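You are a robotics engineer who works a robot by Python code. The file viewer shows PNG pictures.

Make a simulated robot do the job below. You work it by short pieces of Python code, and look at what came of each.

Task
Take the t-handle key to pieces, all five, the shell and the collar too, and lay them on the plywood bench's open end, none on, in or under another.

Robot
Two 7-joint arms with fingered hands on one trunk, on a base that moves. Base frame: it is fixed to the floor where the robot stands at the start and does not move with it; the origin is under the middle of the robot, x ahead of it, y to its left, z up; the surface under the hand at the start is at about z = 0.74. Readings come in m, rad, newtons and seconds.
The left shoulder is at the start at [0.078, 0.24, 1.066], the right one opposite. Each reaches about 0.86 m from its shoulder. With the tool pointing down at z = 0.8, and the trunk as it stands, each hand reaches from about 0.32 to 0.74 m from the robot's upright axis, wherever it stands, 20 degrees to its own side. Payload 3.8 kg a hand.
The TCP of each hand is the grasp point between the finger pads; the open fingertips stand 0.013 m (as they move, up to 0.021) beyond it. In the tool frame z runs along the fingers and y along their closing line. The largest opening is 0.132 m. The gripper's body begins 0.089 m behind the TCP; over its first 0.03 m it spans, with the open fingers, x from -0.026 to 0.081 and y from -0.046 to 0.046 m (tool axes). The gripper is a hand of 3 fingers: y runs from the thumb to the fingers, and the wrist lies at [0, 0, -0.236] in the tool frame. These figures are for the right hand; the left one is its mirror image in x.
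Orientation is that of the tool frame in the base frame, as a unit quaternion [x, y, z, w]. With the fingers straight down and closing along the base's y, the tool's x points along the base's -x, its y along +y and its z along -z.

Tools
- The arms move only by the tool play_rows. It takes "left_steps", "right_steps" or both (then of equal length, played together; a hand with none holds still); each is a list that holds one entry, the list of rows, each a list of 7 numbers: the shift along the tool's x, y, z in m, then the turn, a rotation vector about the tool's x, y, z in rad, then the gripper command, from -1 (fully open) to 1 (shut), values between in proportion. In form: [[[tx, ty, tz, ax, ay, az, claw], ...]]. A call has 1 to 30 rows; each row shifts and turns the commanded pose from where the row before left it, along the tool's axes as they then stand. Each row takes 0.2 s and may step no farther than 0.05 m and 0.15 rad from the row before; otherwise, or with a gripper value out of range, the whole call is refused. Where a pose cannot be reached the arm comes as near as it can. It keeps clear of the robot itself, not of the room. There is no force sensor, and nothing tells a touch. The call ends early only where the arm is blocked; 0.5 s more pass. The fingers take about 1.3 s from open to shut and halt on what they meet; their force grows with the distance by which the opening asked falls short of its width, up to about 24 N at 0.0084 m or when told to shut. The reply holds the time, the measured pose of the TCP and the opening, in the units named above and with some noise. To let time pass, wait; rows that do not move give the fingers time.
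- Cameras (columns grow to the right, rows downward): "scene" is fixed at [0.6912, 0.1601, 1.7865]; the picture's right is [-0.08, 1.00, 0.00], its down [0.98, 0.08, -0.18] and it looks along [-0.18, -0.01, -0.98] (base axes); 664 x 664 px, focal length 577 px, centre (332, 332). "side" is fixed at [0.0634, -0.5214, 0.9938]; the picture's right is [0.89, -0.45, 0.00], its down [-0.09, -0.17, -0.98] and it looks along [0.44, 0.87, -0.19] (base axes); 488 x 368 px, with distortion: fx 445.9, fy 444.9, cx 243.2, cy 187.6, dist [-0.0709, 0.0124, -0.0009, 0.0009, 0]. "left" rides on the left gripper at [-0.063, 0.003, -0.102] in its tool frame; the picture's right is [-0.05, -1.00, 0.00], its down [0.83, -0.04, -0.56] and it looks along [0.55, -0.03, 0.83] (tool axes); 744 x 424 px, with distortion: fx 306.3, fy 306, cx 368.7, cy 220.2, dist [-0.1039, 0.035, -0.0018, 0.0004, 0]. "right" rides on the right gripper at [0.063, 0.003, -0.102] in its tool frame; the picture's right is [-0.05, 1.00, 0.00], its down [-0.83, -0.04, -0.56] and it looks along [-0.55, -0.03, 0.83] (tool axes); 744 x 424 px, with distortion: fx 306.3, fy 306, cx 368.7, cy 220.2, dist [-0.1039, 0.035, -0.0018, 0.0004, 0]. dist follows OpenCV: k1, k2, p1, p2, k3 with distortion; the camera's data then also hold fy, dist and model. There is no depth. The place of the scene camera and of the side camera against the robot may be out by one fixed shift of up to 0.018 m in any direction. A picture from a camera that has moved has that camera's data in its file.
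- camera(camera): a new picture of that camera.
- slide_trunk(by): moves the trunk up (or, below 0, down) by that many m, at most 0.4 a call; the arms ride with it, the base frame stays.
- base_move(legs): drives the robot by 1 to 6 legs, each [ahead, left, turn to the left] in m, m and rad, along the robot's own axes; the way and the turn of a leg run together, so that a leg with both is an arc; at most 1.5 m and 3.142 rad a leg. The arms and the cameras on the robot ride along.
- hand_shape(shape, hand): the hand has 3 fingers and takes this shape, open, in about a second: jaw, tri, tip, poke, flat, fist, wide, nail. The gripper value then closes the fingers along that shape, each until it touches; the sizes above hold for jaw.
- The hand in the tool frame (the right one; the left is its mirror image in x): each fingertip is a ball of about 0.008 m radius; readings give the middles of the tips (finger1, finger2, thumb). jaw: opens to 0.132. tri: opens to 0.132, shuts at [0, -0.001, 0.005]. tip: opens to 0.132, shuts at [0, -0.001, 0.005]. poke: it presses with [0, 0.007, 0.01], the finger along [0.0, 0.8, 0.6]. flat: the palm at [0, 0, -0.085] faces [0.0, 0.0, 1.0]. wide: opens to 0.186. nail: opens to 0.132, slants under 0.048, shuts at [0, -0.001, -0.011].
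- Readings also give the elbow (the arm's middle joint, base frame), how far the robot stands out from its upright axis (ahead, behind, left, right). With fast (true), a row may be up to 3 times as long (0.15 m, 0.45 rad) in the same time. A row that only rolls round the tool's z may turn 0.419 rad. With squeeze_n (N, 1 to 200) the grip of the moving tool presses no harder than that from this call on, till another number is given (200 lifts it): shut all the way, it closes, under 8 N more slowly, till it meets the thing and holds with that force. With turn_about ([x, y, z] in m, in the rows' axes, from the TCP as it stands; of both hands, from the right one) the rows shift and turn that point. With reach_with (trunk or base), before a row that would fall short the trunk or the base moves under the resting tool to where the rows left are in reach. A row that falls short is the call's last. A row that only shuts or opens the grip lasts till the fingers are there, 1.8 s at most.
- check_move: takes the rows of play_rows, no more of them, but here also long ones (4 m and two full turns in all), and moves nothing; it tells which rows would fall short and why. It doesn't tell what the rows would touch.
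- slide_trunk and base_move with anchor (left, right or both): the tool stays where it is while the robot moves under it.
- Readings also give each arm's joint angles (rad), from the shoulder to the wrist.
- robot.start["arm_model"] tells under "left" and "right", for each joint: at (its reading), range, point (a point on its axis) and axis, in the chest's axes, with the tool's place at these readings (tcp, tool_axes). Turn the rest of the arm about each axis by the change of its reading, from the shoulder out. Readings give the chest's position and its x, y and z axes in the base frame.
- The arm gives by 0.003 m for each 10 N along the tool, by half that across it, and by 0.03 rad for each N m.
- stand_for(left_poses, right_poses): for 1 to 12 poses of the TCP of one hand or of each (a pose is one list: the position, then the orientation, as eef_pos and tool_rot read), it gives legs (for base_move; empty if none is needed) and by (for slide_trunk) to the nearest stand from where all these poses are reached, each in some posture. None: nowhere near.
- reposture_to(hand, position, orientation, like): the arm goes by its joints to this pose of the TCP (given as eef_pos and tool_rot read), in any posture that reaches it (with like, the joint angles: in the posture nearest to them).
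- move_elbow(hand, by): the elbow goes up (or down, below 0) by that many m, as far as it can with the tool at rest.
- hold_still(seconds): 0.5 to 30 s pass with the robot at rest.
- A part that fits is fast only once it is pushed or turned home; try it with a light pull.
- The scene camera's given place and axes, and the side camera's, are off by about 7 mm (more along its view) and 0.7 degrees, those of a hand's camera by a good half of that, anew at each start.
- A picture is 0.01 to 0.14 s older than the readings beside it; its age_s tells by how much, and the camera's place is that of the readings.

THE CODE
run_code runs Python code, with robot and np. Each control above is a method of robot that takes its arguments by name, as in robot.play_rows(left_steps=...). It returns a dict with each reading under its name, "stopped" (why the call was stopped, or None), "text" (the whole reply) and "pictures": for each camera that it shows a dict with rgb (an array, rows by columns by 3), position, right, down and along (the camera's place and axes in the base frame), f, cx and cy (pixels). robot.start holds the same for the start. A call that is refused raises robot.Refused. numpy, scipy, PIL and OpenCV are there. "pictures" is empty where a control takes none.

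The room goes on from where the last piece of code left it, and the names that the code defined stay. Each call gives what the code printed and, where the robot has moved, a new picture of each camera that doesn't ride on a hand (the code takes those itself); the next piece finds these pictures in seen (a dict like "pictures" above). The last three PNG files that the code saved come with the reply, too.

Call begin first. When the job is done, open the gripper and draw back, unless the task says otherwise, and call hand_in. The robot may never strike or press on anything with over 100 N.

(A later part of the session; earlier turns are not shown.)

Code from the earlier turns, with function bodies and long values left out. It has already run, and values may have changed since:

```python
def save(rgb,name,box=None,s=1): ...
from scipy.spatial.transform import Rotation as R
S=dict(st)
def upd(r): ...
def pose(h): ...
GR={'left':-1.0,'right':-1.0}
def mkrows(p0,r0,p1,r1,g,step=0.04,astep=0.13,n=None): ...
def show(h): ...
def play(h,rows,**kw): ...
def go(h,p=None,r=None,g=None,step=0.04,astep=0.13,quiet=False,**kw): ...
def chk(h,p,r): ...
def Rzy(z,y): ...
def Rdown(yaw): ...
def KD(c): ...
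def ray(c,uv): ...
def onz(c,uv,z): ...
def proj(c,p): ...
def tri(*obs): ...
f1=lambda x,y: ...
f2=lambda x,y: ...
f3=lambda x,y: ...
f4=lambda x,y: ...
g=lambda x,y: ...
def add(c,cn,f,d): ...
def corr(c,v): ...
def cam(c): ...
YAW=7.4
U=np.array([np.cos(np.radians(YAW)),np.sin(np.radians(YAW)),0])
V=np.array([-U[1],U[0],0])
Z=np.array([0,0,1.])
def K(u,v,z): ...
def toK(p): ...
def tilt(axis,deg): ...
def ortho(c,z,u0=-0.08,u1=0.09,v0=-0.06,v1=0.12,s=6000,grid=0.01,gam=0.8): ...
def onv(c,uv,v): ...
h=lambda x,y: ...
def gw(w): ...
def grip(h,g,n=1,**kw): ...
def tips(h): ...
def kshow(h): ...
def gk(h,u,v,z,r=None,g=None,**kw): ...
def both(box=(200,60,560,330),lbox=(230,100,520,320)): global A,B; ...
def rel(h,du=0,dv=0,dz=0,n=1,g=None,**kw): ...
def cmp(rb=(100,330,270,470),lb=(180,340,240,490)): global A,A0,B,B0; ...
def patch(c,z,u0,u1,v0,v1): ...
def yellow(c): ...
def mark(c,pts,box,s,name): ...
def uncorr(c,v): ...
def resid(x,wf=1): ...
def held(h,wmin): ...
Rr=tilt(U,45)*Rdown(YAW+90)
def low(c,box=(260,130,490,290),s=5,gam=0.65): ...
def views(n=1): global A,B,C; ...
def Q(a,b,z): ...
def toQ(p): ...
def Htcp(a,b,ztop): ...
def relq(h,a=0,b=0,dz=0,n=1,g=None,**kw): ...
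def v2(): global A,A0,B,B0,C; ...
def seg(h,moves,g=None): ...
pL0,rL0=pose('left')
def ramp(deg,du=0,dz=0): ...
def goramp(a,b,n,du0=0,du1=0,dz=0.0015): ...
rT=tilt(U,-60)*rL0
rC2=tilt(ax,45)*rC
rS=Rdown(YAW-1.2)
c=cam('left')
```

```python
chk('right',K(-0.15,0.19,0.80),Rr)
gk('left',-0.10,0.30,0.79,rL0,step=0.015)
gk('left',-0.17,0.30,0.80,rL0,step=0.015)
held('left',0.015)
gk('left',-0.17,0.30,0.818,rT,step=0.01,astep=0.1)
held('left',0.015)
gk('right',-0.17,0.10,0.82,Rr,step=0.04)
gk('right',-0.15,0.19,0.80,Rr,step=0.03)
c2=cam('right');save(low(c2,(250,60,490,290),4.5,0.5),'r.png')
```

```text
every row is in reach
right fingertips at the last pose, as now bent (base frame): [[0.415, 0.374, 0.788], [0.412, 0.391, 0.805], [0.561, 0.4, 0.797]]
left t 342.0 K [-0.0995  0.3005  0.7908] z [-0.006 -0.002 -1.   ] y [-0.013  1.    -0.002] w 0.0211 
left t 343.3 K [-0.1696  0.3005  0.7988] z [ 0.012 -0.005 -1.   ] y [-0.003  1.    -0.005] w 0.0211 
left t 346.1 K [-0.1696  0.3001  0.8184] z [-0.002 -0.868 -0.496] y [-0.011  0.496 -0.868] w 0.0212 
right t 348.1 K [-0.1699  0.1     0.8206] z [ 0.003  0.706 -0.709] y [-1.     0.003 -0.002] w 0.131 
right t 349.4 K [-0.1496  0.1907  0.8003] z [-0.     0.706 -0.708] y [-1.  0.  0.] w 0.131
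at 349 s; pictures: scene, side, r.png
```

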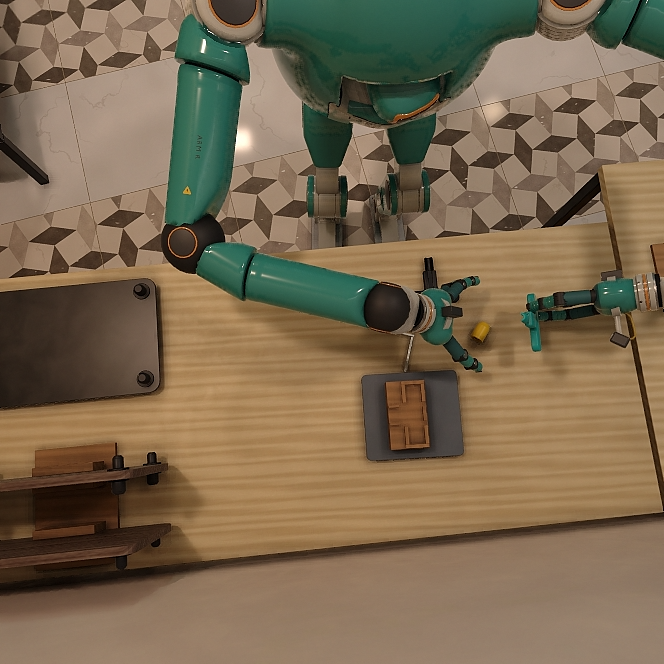

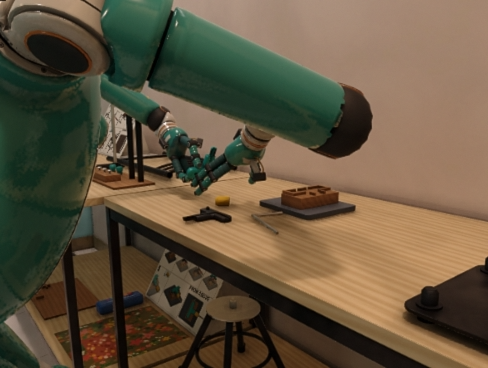

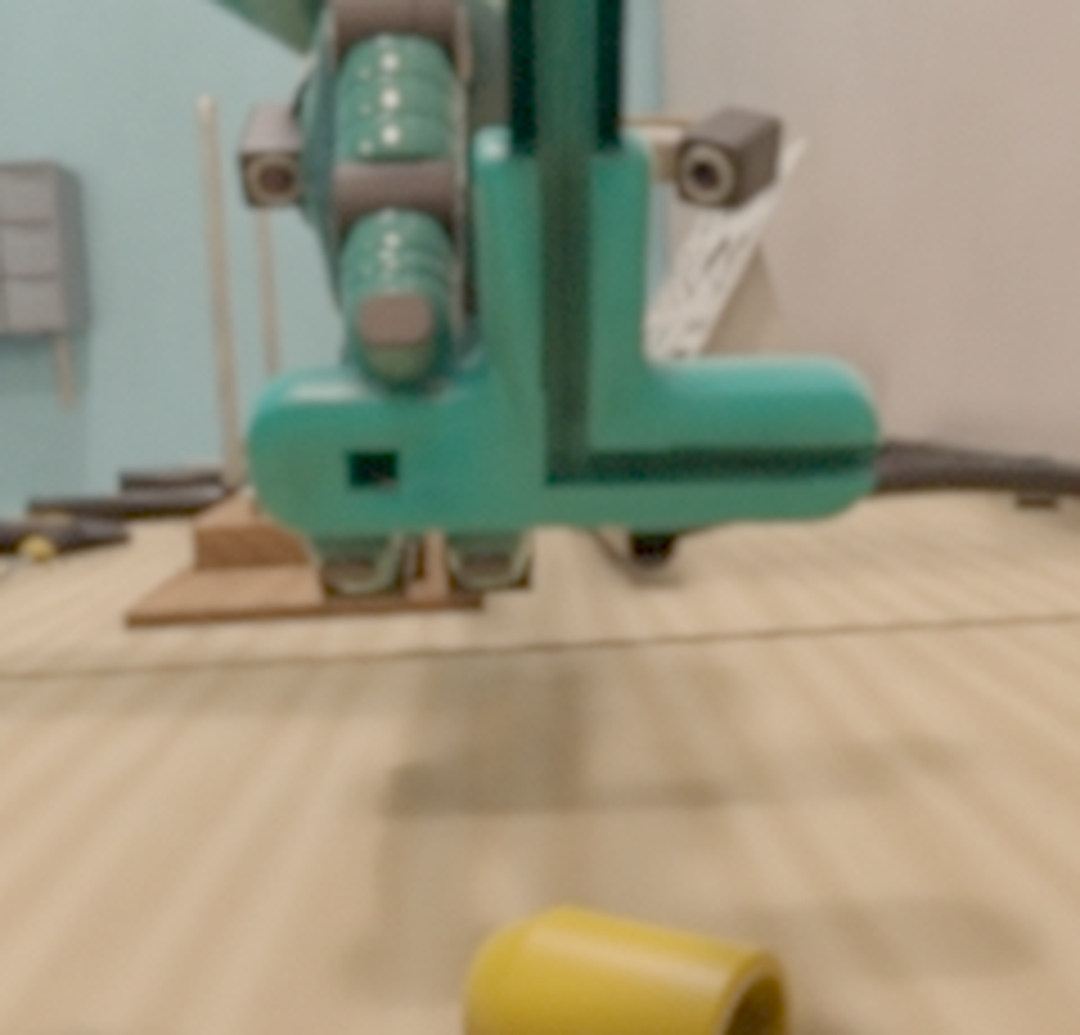

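```python
gk('right',-0.19,0.05,0.83,Rr,step=0.04)
gk('left',-0.17,0.30,0.80,rL0,step=0.01,astep=0.1)
held('left',0.015)
gk('left',-0.08,0.30,0.775,rL0,step=0.015)
gk('left',-0.08,0.30,0.7535,rL0,step=0.005)
grip('left',gw(0.036))
rel('left',dz=0.05,n=4)
gk('right',-0.23,-0.18,0.84,Rr,step=0.04)
grip('left',-1)
gk('left',-0.02,0.075,0.84,rL0,step=0.04)
c=cam('left');save((255*(c['rgb']/255.)**0.8),'l1.png',None,1.6)
save(ortho(c,0.775,-0.09,0.09,-0.01,0.18,s=6000,grid=0,gam=0.7),'o.png')
```

```text
right t 350.7 K [-0.1906  0.0486  0.8288] z [ 0.002  0.708 -0.706] y [-1.     0.    -0.003] w 0.131 
left t 353.3 K [-0.1692  0.3     0.8005] z [ 0.002 -0.    -1.   ] y [-0.009  1.    -0.   ] w 0.0209 
left t 355.0 K [-0.0802  0.2992  0.7749] z [ 0.  0. -1.] y [-0.007  1.     0.   ] w 0.0209 
left t 356.4 K [-0.08    0.3005  0.7548] z [-0.    -0.004 -1.   ] y [-0.009  1.    -0.004] w 0.0213 
left w 0.0352 tips [[-0.0118, 0.0252, 0.005], [0.0128, 0.0255, 0.0049], [-0.0004, -0.0237, 0.0025]]
left t 359.2 K [-0.0806  0.3004  0.8027] z [-0.002  0.    -1.   ] y [-0.009  1.     0.   ] w 0.0358 
right t 360.9 K [-0.2289 -0.1801  0.8385] z [-0.002  0.709 -0.705] y [-1.    -0.001  0.001] w 0.131 
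left w 0.1307 tips [[-0.0123, 0.0739, 0.006], [0.0113, 0.0737, 0.0051], [-0.0004, -0.0755, 0.003]]
left t 364.0 K [-0.0213  0.0758  0.8424] z [-0.    -0.008 -1.   ] y [-0.007  1.    -0.008] w 0.1306
at 364 s; pictures: scene, side, l1.png, o.png
```

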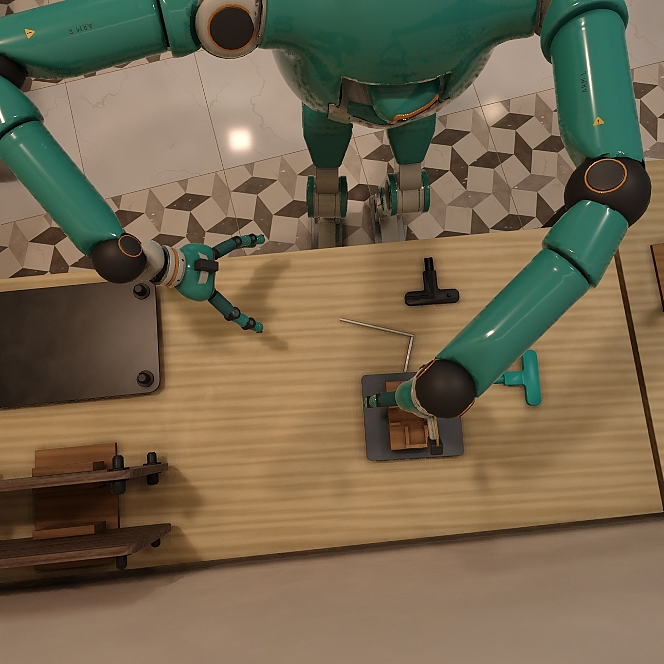

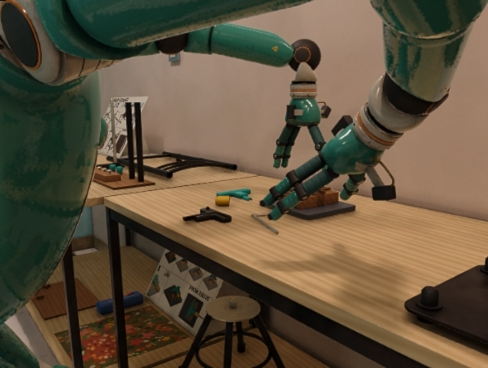

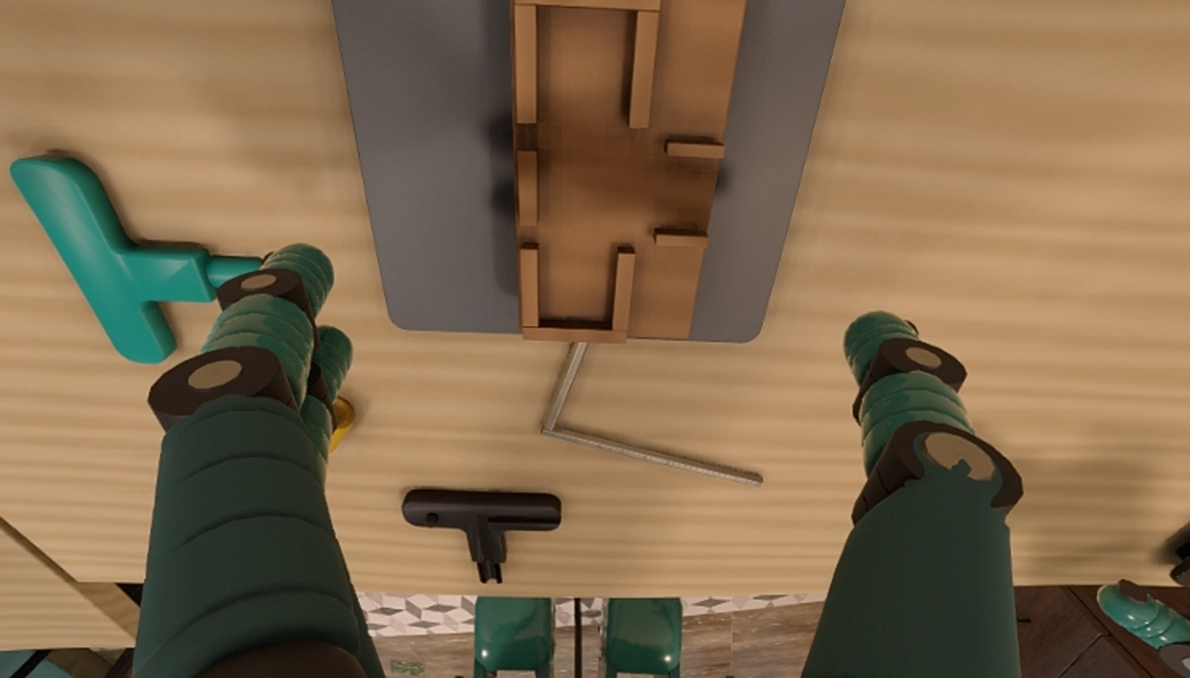

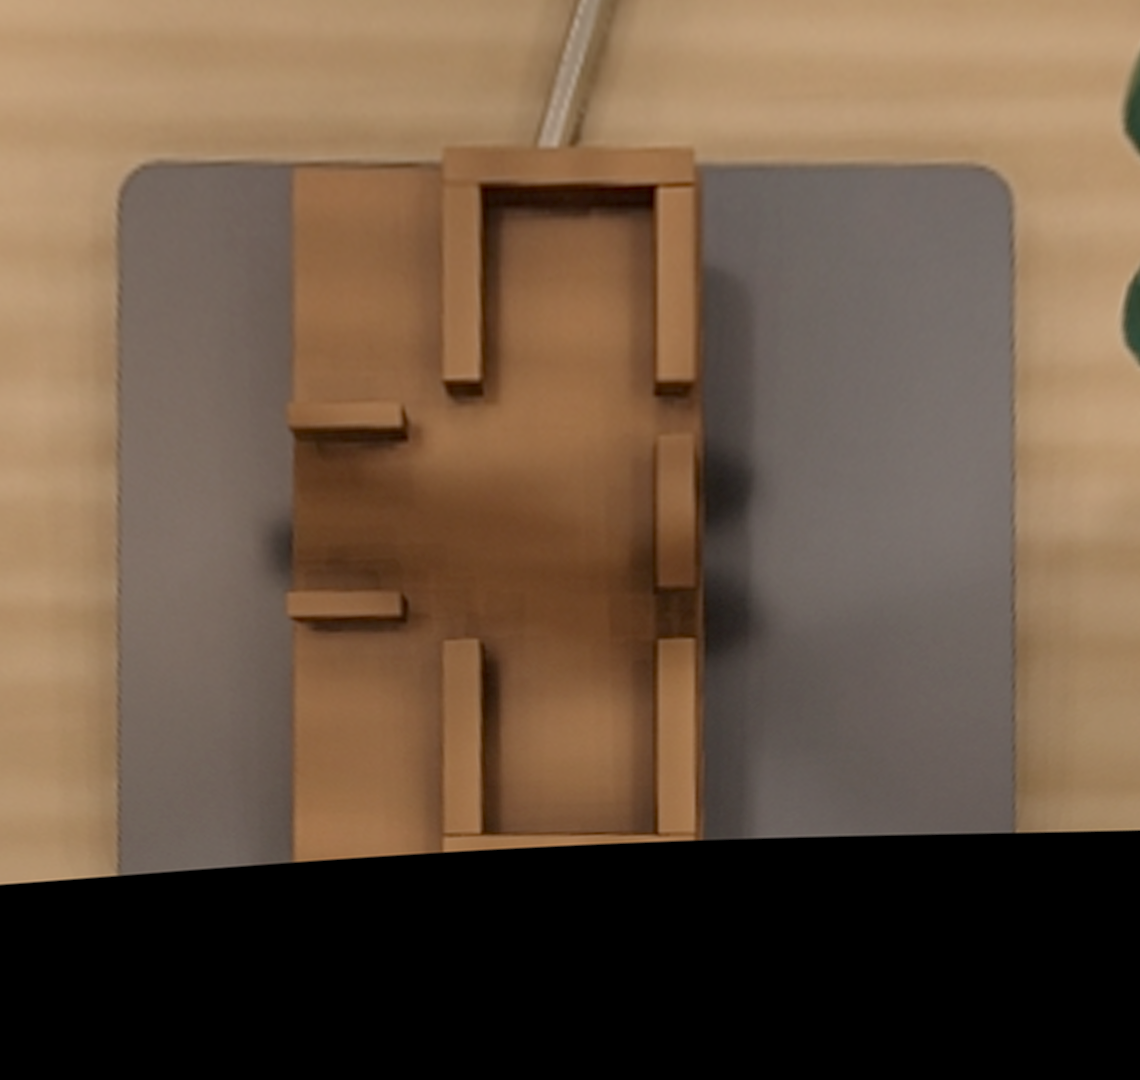

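```python
P0=robot.start['pictures']
save(P0['scene']['rgb'],'a.png',None,1.8)
save(P0['side']['rgb'],'b.png',(200,130,400,260),6)
print(robot.start['text'][:1500])
im=np.vstack([P0['left']['rgb'],P0['right']['rgb']]); save(im,'c.png',None,1.5)
```

```text
time: 0.0
left_eef_pos: [0.3511, 0.3847, 1.0002]
left_tool_rot: [-0.001, 1.0, 0.001, 0.001]
left_gripper_width: 0.1318
left_shape: jaw
left_fingertips: [[-0.0118, 0.074, 0.0052], [0.0119, 0.0734, 0.0044], [0.0005, -0.0749, 0.0043]]
left_joint angles: [0.997, 2.313, -0.387, 2.131, -0.906, 1.415, -1.11]
left_elbow: [0.0742, 0.4959, 1.2641]
right_eef_pos: [0.4394, 0.0205, 1.0404]
right_tool_rot: [0.001, 1.0, 0.0, 0.0]
right_gripper_width: 0.1322
right_shape: jaw
right_fingertips: [[0.0129, 0.0738, 0.0049], [-0.0117, 0.0744, 0.005], [-0.0004, -0.0747, 0.0035]]
right_joint angles: [2.135, 0.592, -0.885, 1.604, 1.752, -2.011, -0.016]
right_elbow: [0.4059, -0.2466, 1.1445]
trunk travel left (down, up): [-0.375, 0.107]
robot x, y, heading: [-0.0011, 0.0004, -0.002]
stands out: [0.492, 0.28, 0.575, 0.315]
chest position: [0.0416, -0.0002, 1.0744]
chest axes: [[0.8929, 0.0, -0.4503], [0.0, 1.0, 0.0], [0.4503, 0.0, 0.8929]]
at 364 s; pictures: a.png, b.png, c.png
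```

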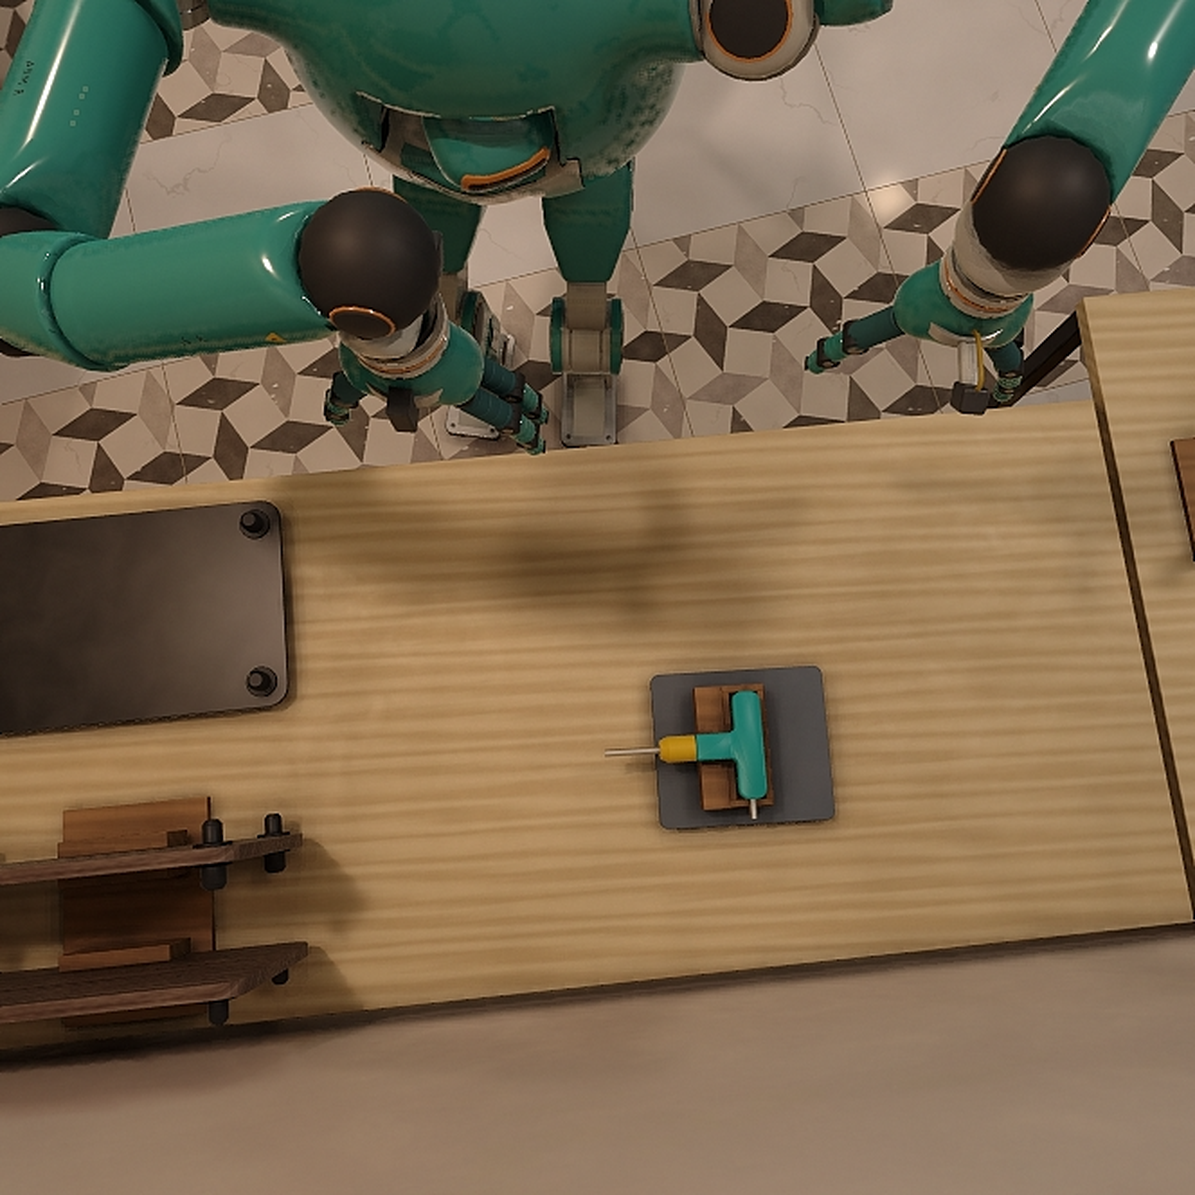

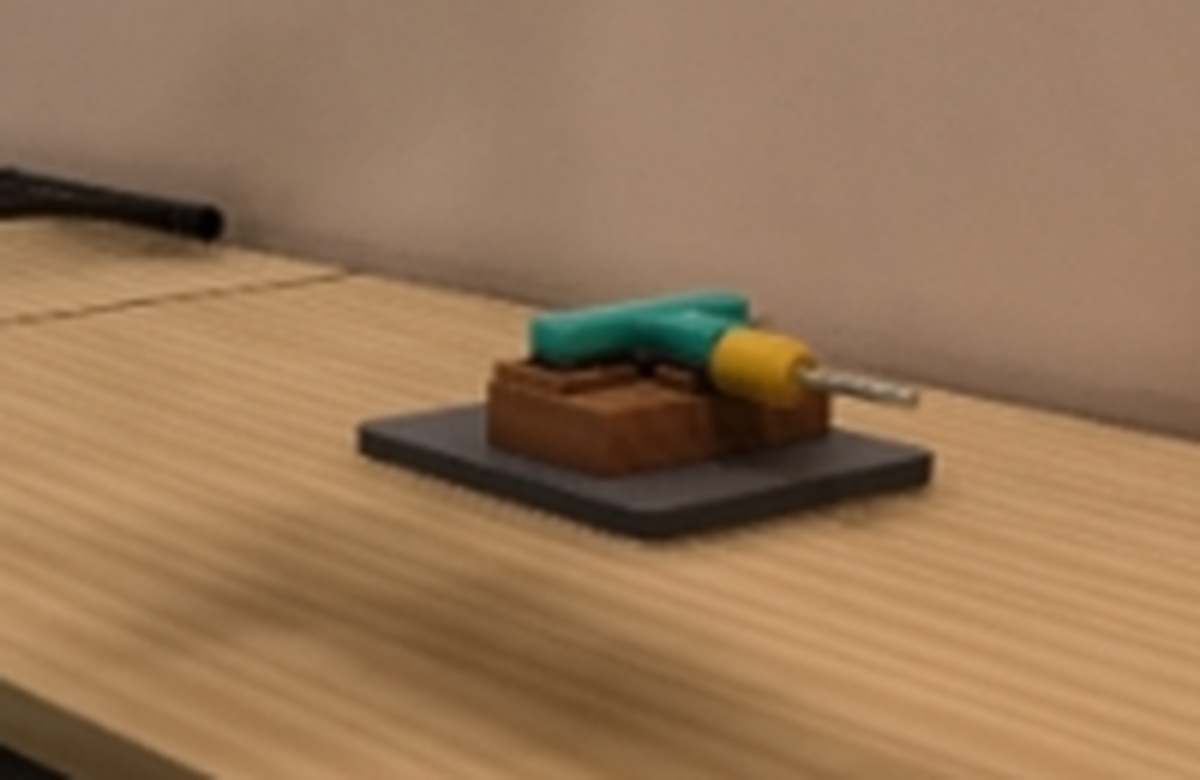

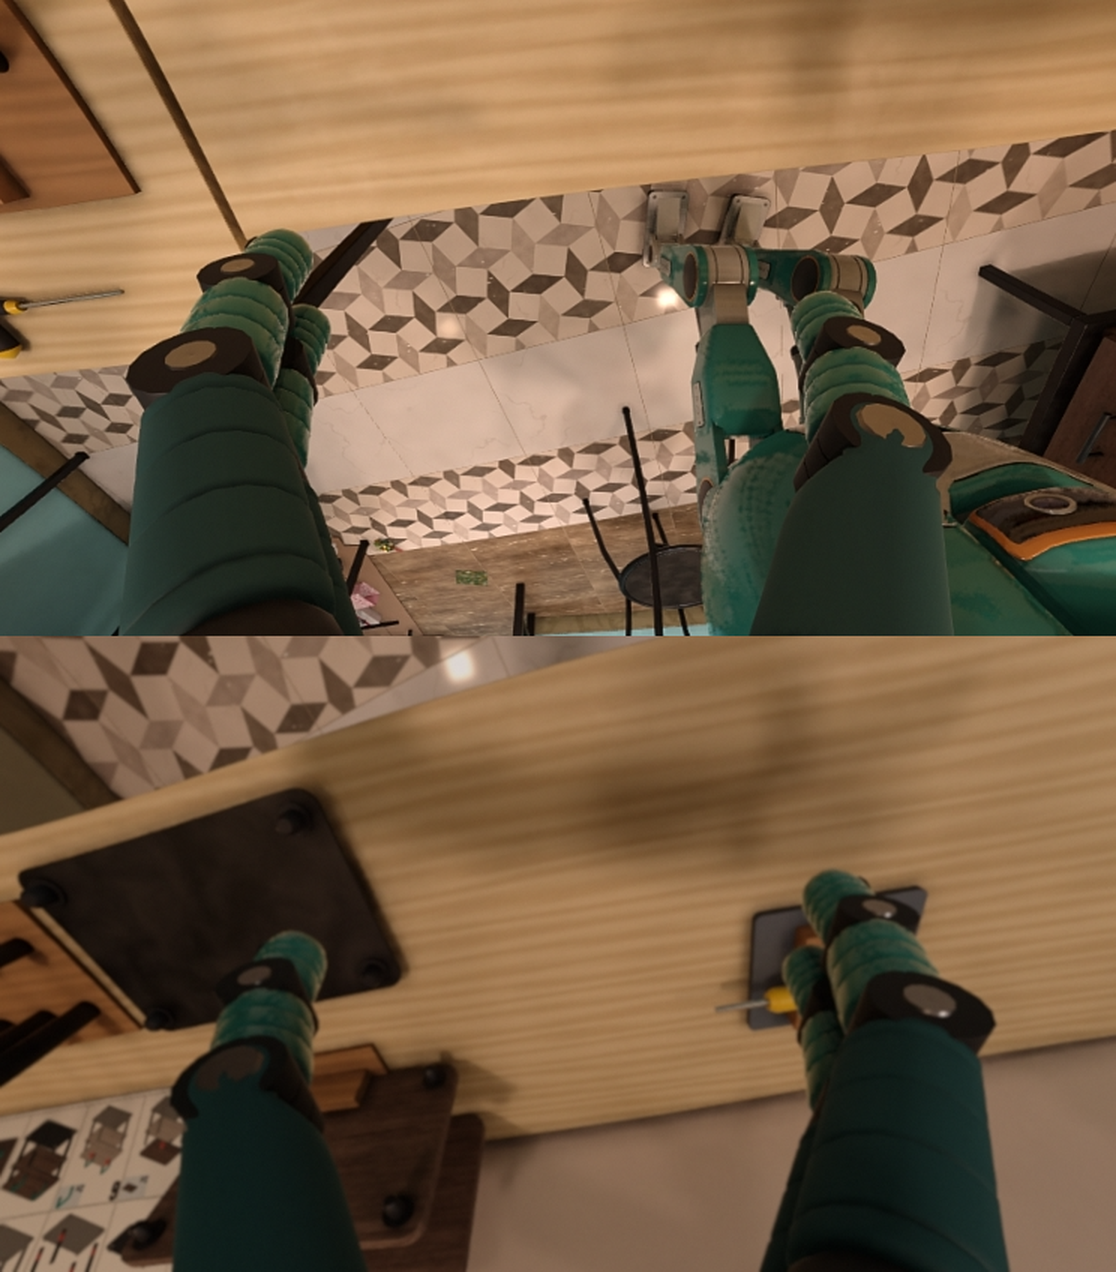

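```python
sd=cam('side')
save(255*(sd['rgb']/255.)**0.6,'a.png',(135,235,255,345),9)
save(255*(P0['side']['rgb']/255.)**0.7,'b.png',(90,85,170,190),9)
```

```text
at 364 s; pictures: a.png, b.png
```

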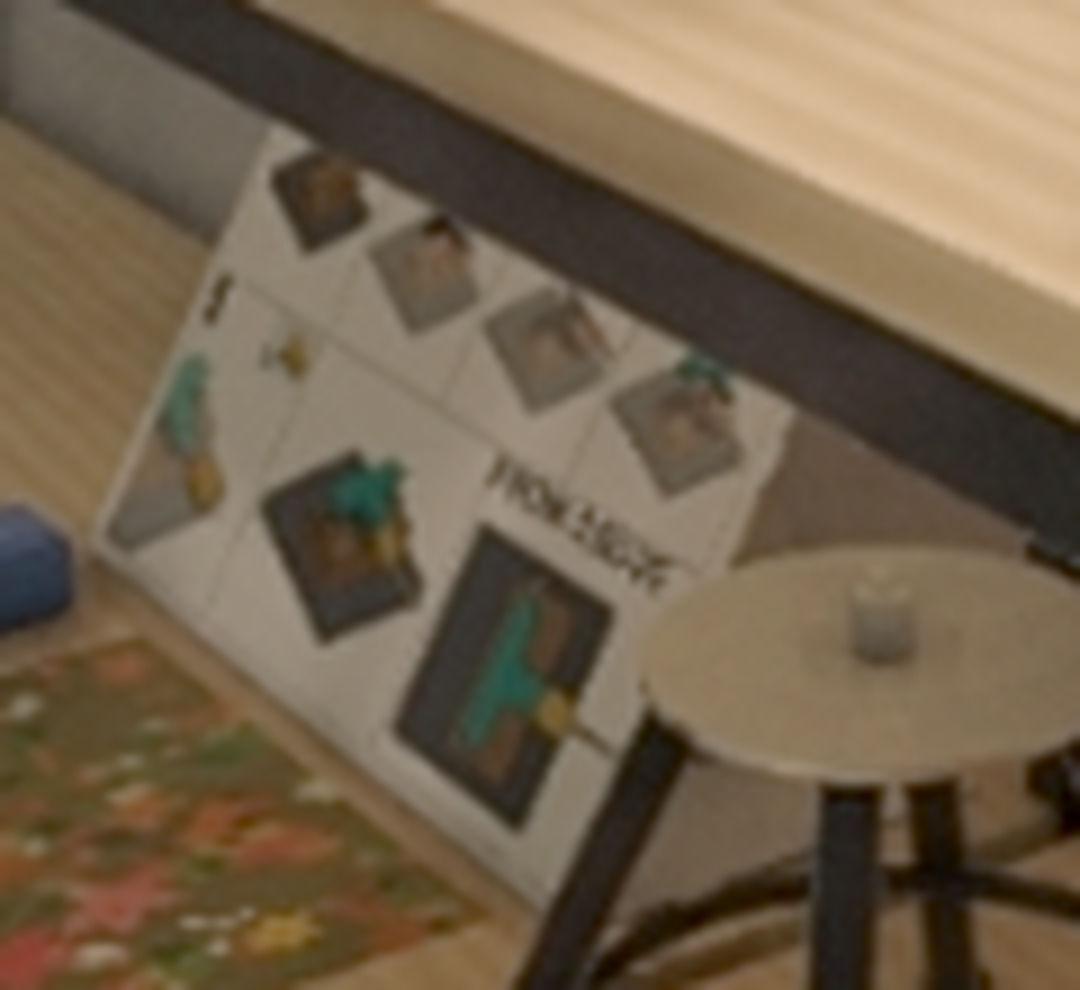

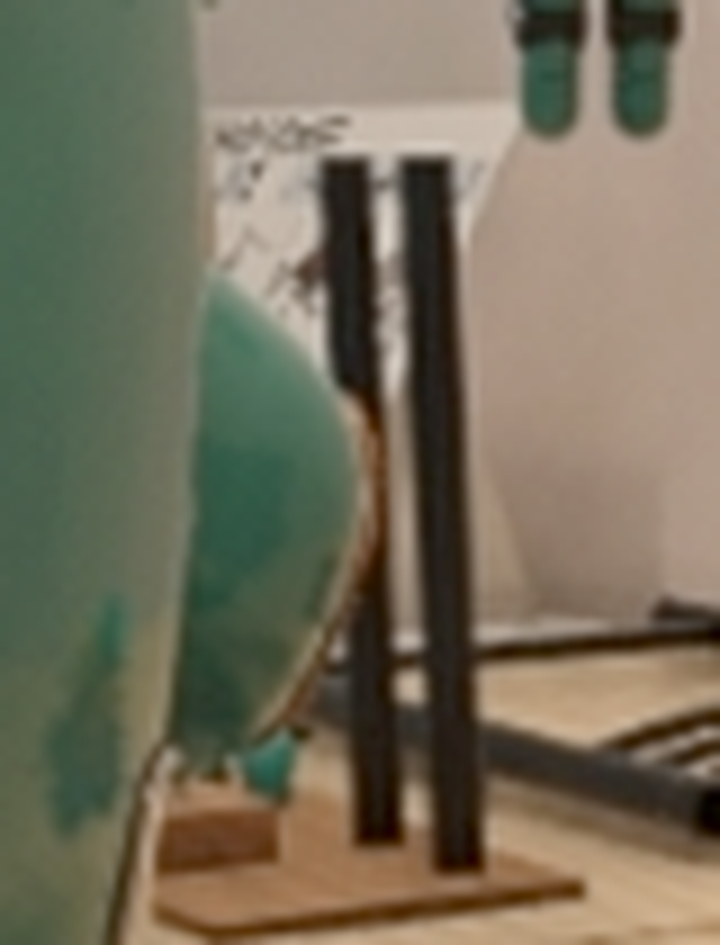

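```python
for px in [(146,296),(196,336)]:
    p=onz(sd,px[0],px[1],0.0) if onz.__code__.co_argcount==4 else onz(sd,px,0.0)
    print(px,p,toK(p))
print(S['robot x, y, heading'],S['stands out'],S['chest position'],S['trunk travel left (down, up)'])
```

```text
(146, 296) [0.5821 1.582  0.    ] [0.0988 1.361  0.    ]
(196, 336) [0.6678 1.1008 0.    ] [0.1219 0.8728 0.    ]
[0.0147, 0.1901, 0.139] [0.709, 0.28, 0.304, 0.622] [0.0539, 0.1988, 1.0743] [-0.375, 0.107]
at 364 s; pictures: none, as the robot has not moved
```

```python
def Rz_x(zd,xd):
    z=np.array(zd,float); z/=np.linalg.norm(z); x=np.array(xd,float); x-=z*(x@z); x/=np.linalg.norm(x)
    return R.from_matrix(np.array([x,np.cross(z,x),z]).T)
def Kv(u,v,z): return u*U+v*V+z*Z
gk('left',-0.20,0.28,0.90,rL0,step=0.04)
rV=Rz_x(Kv(0.8,0.45,-0.25),Kv(0,0,-1))
print((np.array([U,V,Z])@rV.as_matrix()).round(2), np.degrees((rV*rL0.inv()).magnitude()))
def chkpath(h,wps):
    p0,r0=pose(h); rows=[]
    for p,r in wps:
        rows+=mkrows(p0,r0,np.array(p,float),r,GR[h],0.1,0.3); p0,r0=np.array(p,float),r
    print(len(rows)); print(robot.check_move(**{h+'_steps':[rows[:30]]})['text'])
chkpath('left',[(K(-0.45,0.50,0.92),rL0),(K(-0.55,0.70,0.85),rV),(K(-0.55,0.75,0.62),rV)])
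```

```text
left t 365.8 K [-0.1994  0.2805  0.8991] z [-0.    -0.002 -1.   ] y [-0.005  1.    -0.002] w 0.1306 
[[-0.23 -0.49  0.84]
 [-0.13  0.87  0.47]
 [-0.96 -0.   -0.26]] 79.44131704966603
12
left hand would fall short: row 5, 6, 7, 12 (row 5: joint 4 at its end (1 is at the shoulder); short by 0.021 m and 0.14 rad; another posture of the arm reaches the last pose; with reach_with the robot looks for a place from which the rows are in reach)
left fingertips at the last pose, as now bent (base frame): [[-0.019, 0.957, 0.631], [-0.025, 0.952, 0.608], [0.066, 0.834, 0.62]]
at 366 s; pictures: scene, side
```

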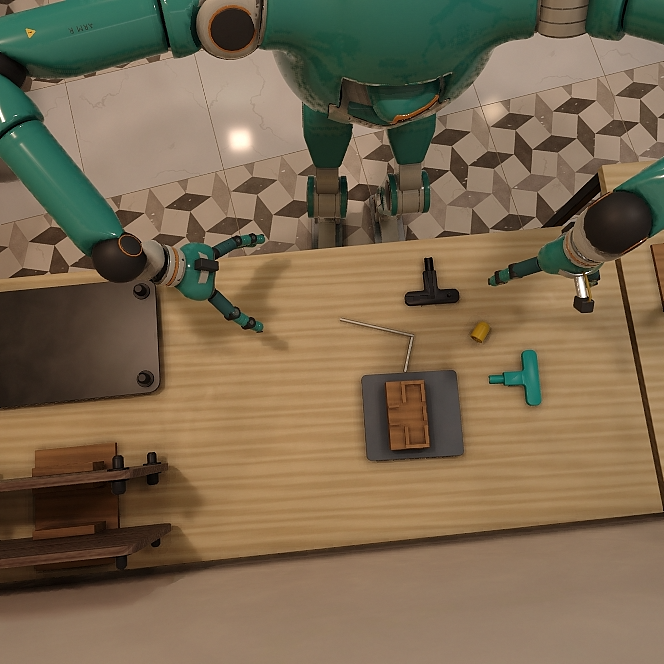

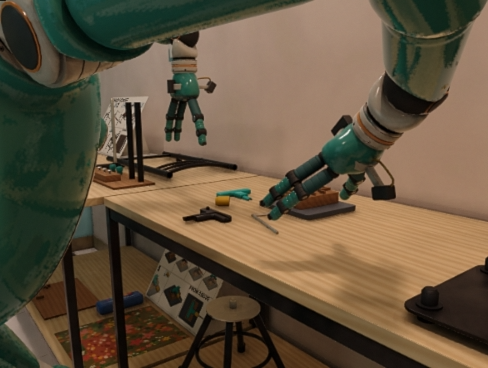

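```python
rV=Rz_x(Kv(0.7,0.55,-0.45),Kv(0,0,-1))
chkpath('left',[(K(-0.33,0.45,0.84),rL0),(K(-0.53,0.62,0.83),rL0),(K(-0.55,0.78,0.78),rV),(K(-0.54,0.76,0.62),rV)])
chkpath('left',[(K(-0.33,0.45,0.84),rL0),(K(-0.53,0.62,0.83),rL0),(K(-0.56,0.76,0.78),rV),(K(-0.54,0.72,0.60),rV)])
```

```text
13
every row is in reach
left fingertips at the last pose, as now bent (base frame): [[-0.019, 0.963, 0.629], [-0.027, 0.954, 0.608], [0.082, 0.853, 0.619]]
13
every row is in reach
left fingertips at the last pose, as now bent (base frame): [[-0.014, 0.923, 0.609], [-0.022, 0.915, 0.588], [0.088, 0.814, 0.599]]
at 366 s; pictures: scene, side
```

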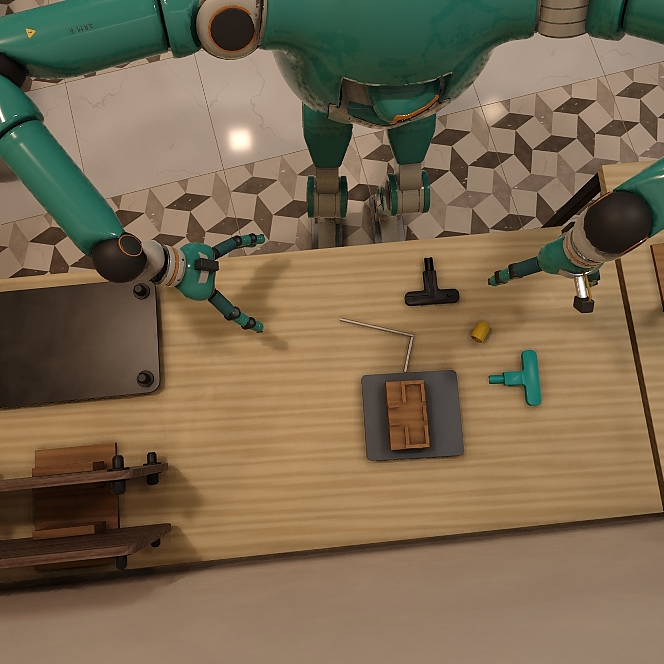

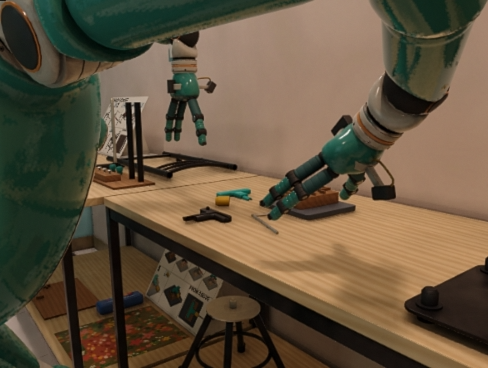

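```python
gk('left',-0.35,0.42,0.86,rL0,step=0.04)
gk('left',-0.53,0.62,0.85,rL0,step=0.04)
print(toK(np.array(S['left_elbow'])))
c=cam('left');save((255*(c['rgb']/255.)**0.8),'l1.png',None,1.6)
save(ortho(c,0.743,-0.7,-0.3,0.3,1.0,s=1500,grid=0.05),'o.png')
```

```text
left t 367.9 K [-0.3496  0.4193  0.8606] z [ 0.002 -0.002 -1.   ] y [-0.003  1.    -0.002] w 0.1306 
left t 368.8 K [-0.369   0.4413  0.8588] z [-0.006 -0.006 -1.   ] y [ 0.001  1.    -0.006] w 0.1306 
[-0.6114  0.6006  1.0291]
at 369 s; pictures: scene, side, l1.png, o.png
```

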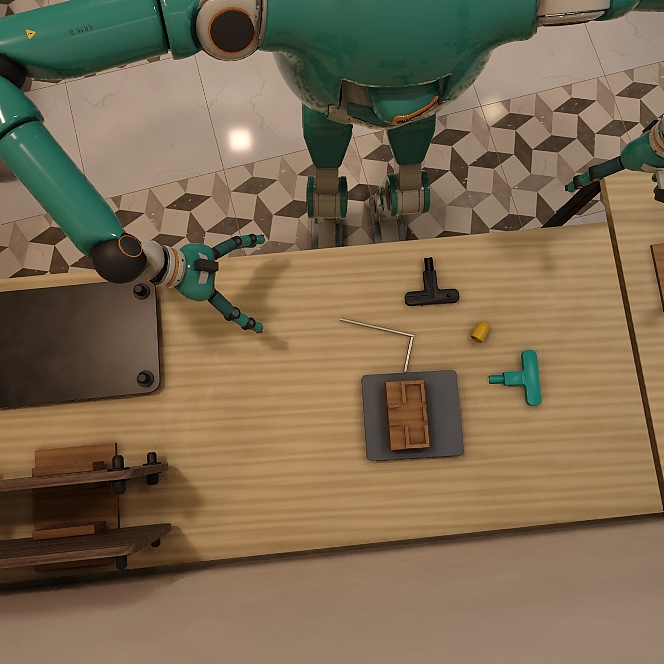

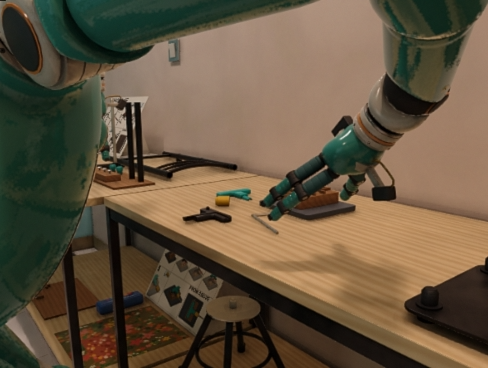

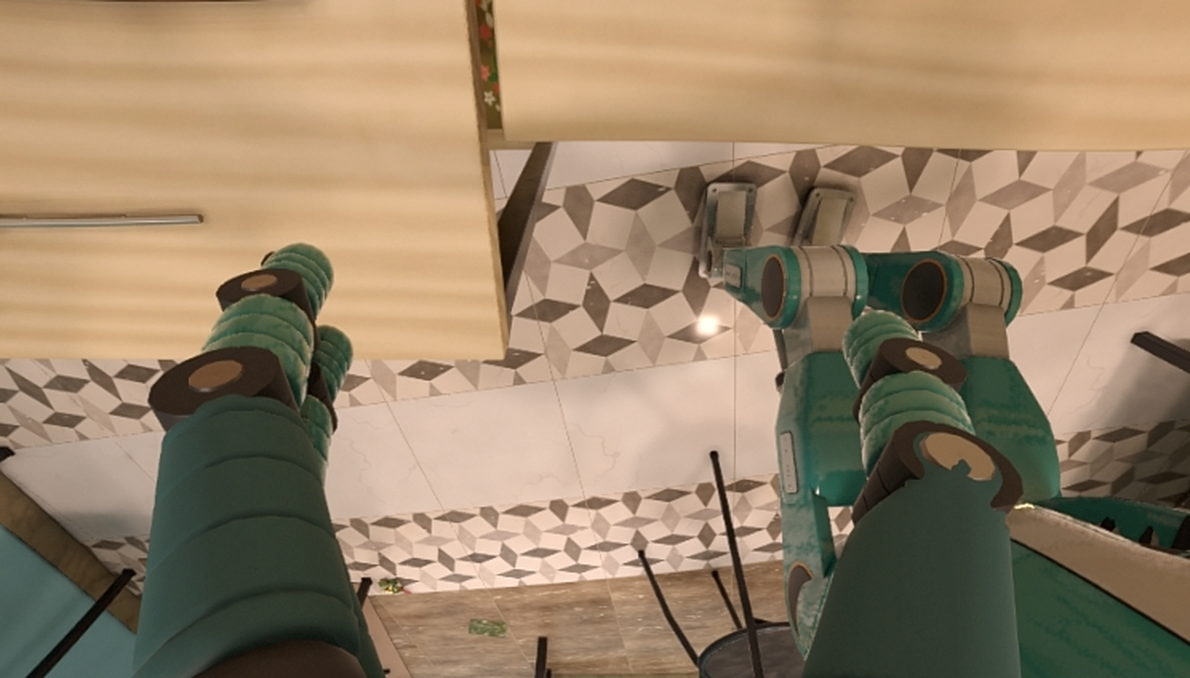

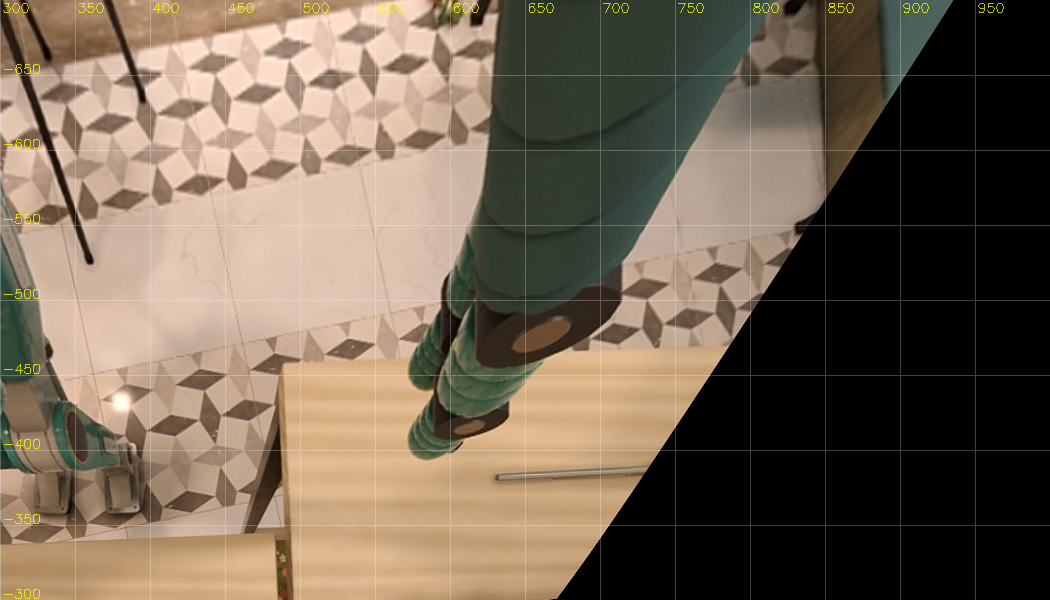

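```python
print(S['text'][:400])
chkpath('left',[(K(-0.38,0.54,0.85),rL0),(K(-0.56,0.66,0.84),rL0),(K(-0.59,0.78,0.80),rV),(K(-0.57,0.74,0.60),rV)])
```

```text
time: 368.8
left_eef_pos: [0.2366, 0.6097, 0.8588]
left_tool_rot: [-0.064, 0.998, -0.003, -0.003]
left_gripper_width: 0.1306
left_shape: jaw
left_fingertips: [[-0.0123, 0.0739, 0.006], [0.0113, 0.0737, 0.0051], [-0.0004, -0.0755, 0.003]]
left_joint angles: [2.955, 2.484, -2.367, 2.508, -1.607, 1.81, -0.89]
left_elbow: [-0.0243, 0.7364, 1.0291]
left hand out of reach, approached as far as the arm c
12
left hand would fall short: row 2, 3, 4, 5, 6, 7, 8, 9, 10, 11, 12 (row 2: joint 2 at its end (1 is at the shoulder); short by 0.024 m and 0.0 rad; another posture of the arm reaches the last pose; with reach_with the robot looks for a place from which the rows are in reach)
left fingertips at the last pose, as now bent (base frame): [[-0.045, 0.938, 0.609], [-0.053, 0.929, 0.588], [0.057, 0.828, 0.599]]
at 369 s; pictures: scene, side
```

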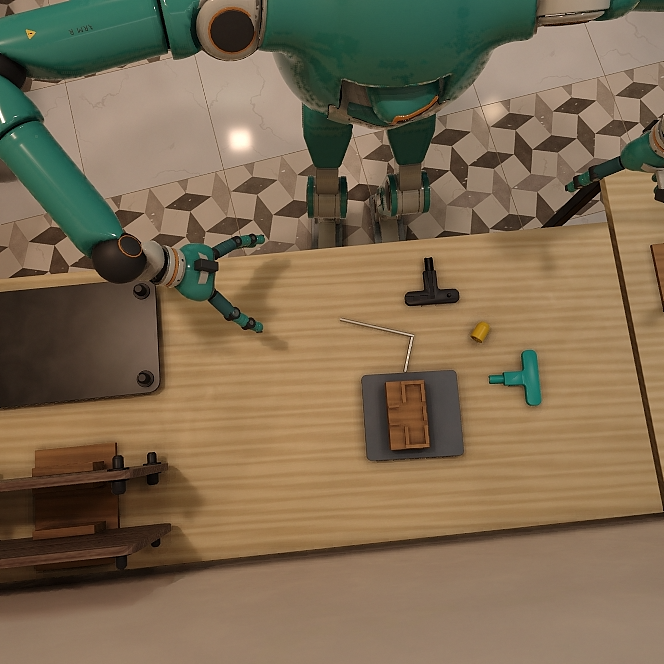

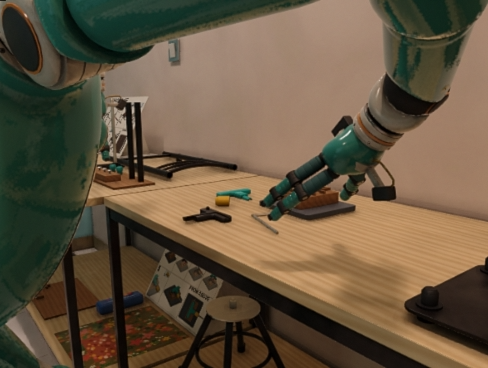

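```python
c=cam('left')
for px in [(715,455),(640,552),(716,572),(5,452),(130,575),(365,582),(1135,338)]:
    print(px,toK(onz(c,(px[0]/1.6,px[1]/1.6),0.0)).round(2))
gk('left',-0.30,0.34,0.88,rL0,step=0.04)
gk('left',-0.30,0.34,0.92,Rdown(YAW-60),step=0.04)
c=cam('left');save((255*(c['rgb']/255.)**0.8),'l1.png',None,1.6)
save(ortho(c,0.0,-1.8,0.3,-0.5,2.0,s=450,grid=0.2),'o.png')
```

```text
(715, 455) [-1.28  0.05 -0.  ]
(640, 552) [-1.75  0.21  0.  ]
(716, 572) [-1.87 -0.07  0.  ]
(5, 452) [-1.37  2.14  0.  ]
(130, 575) [-2.03  2.11  0.  ]
(365, 582) [-1.99  1.19  0.  ]
(1135, 338) [-0.86 -0.96  0.  ]
left t 370.0 K [-0.2988  0.3393  0.8813] z [ 0.  0. -1.] y [-0.011  1.     0.   ] w 0.1306 
left t 372.2 K [-0.2994  0.3405  0.9213] z [ 0.001 -0.006 -1.   ] y [ 0.869  0.494 -0.002] w 0.1306
at 372 s; pictures: scene, side, l1.png, o.png
```

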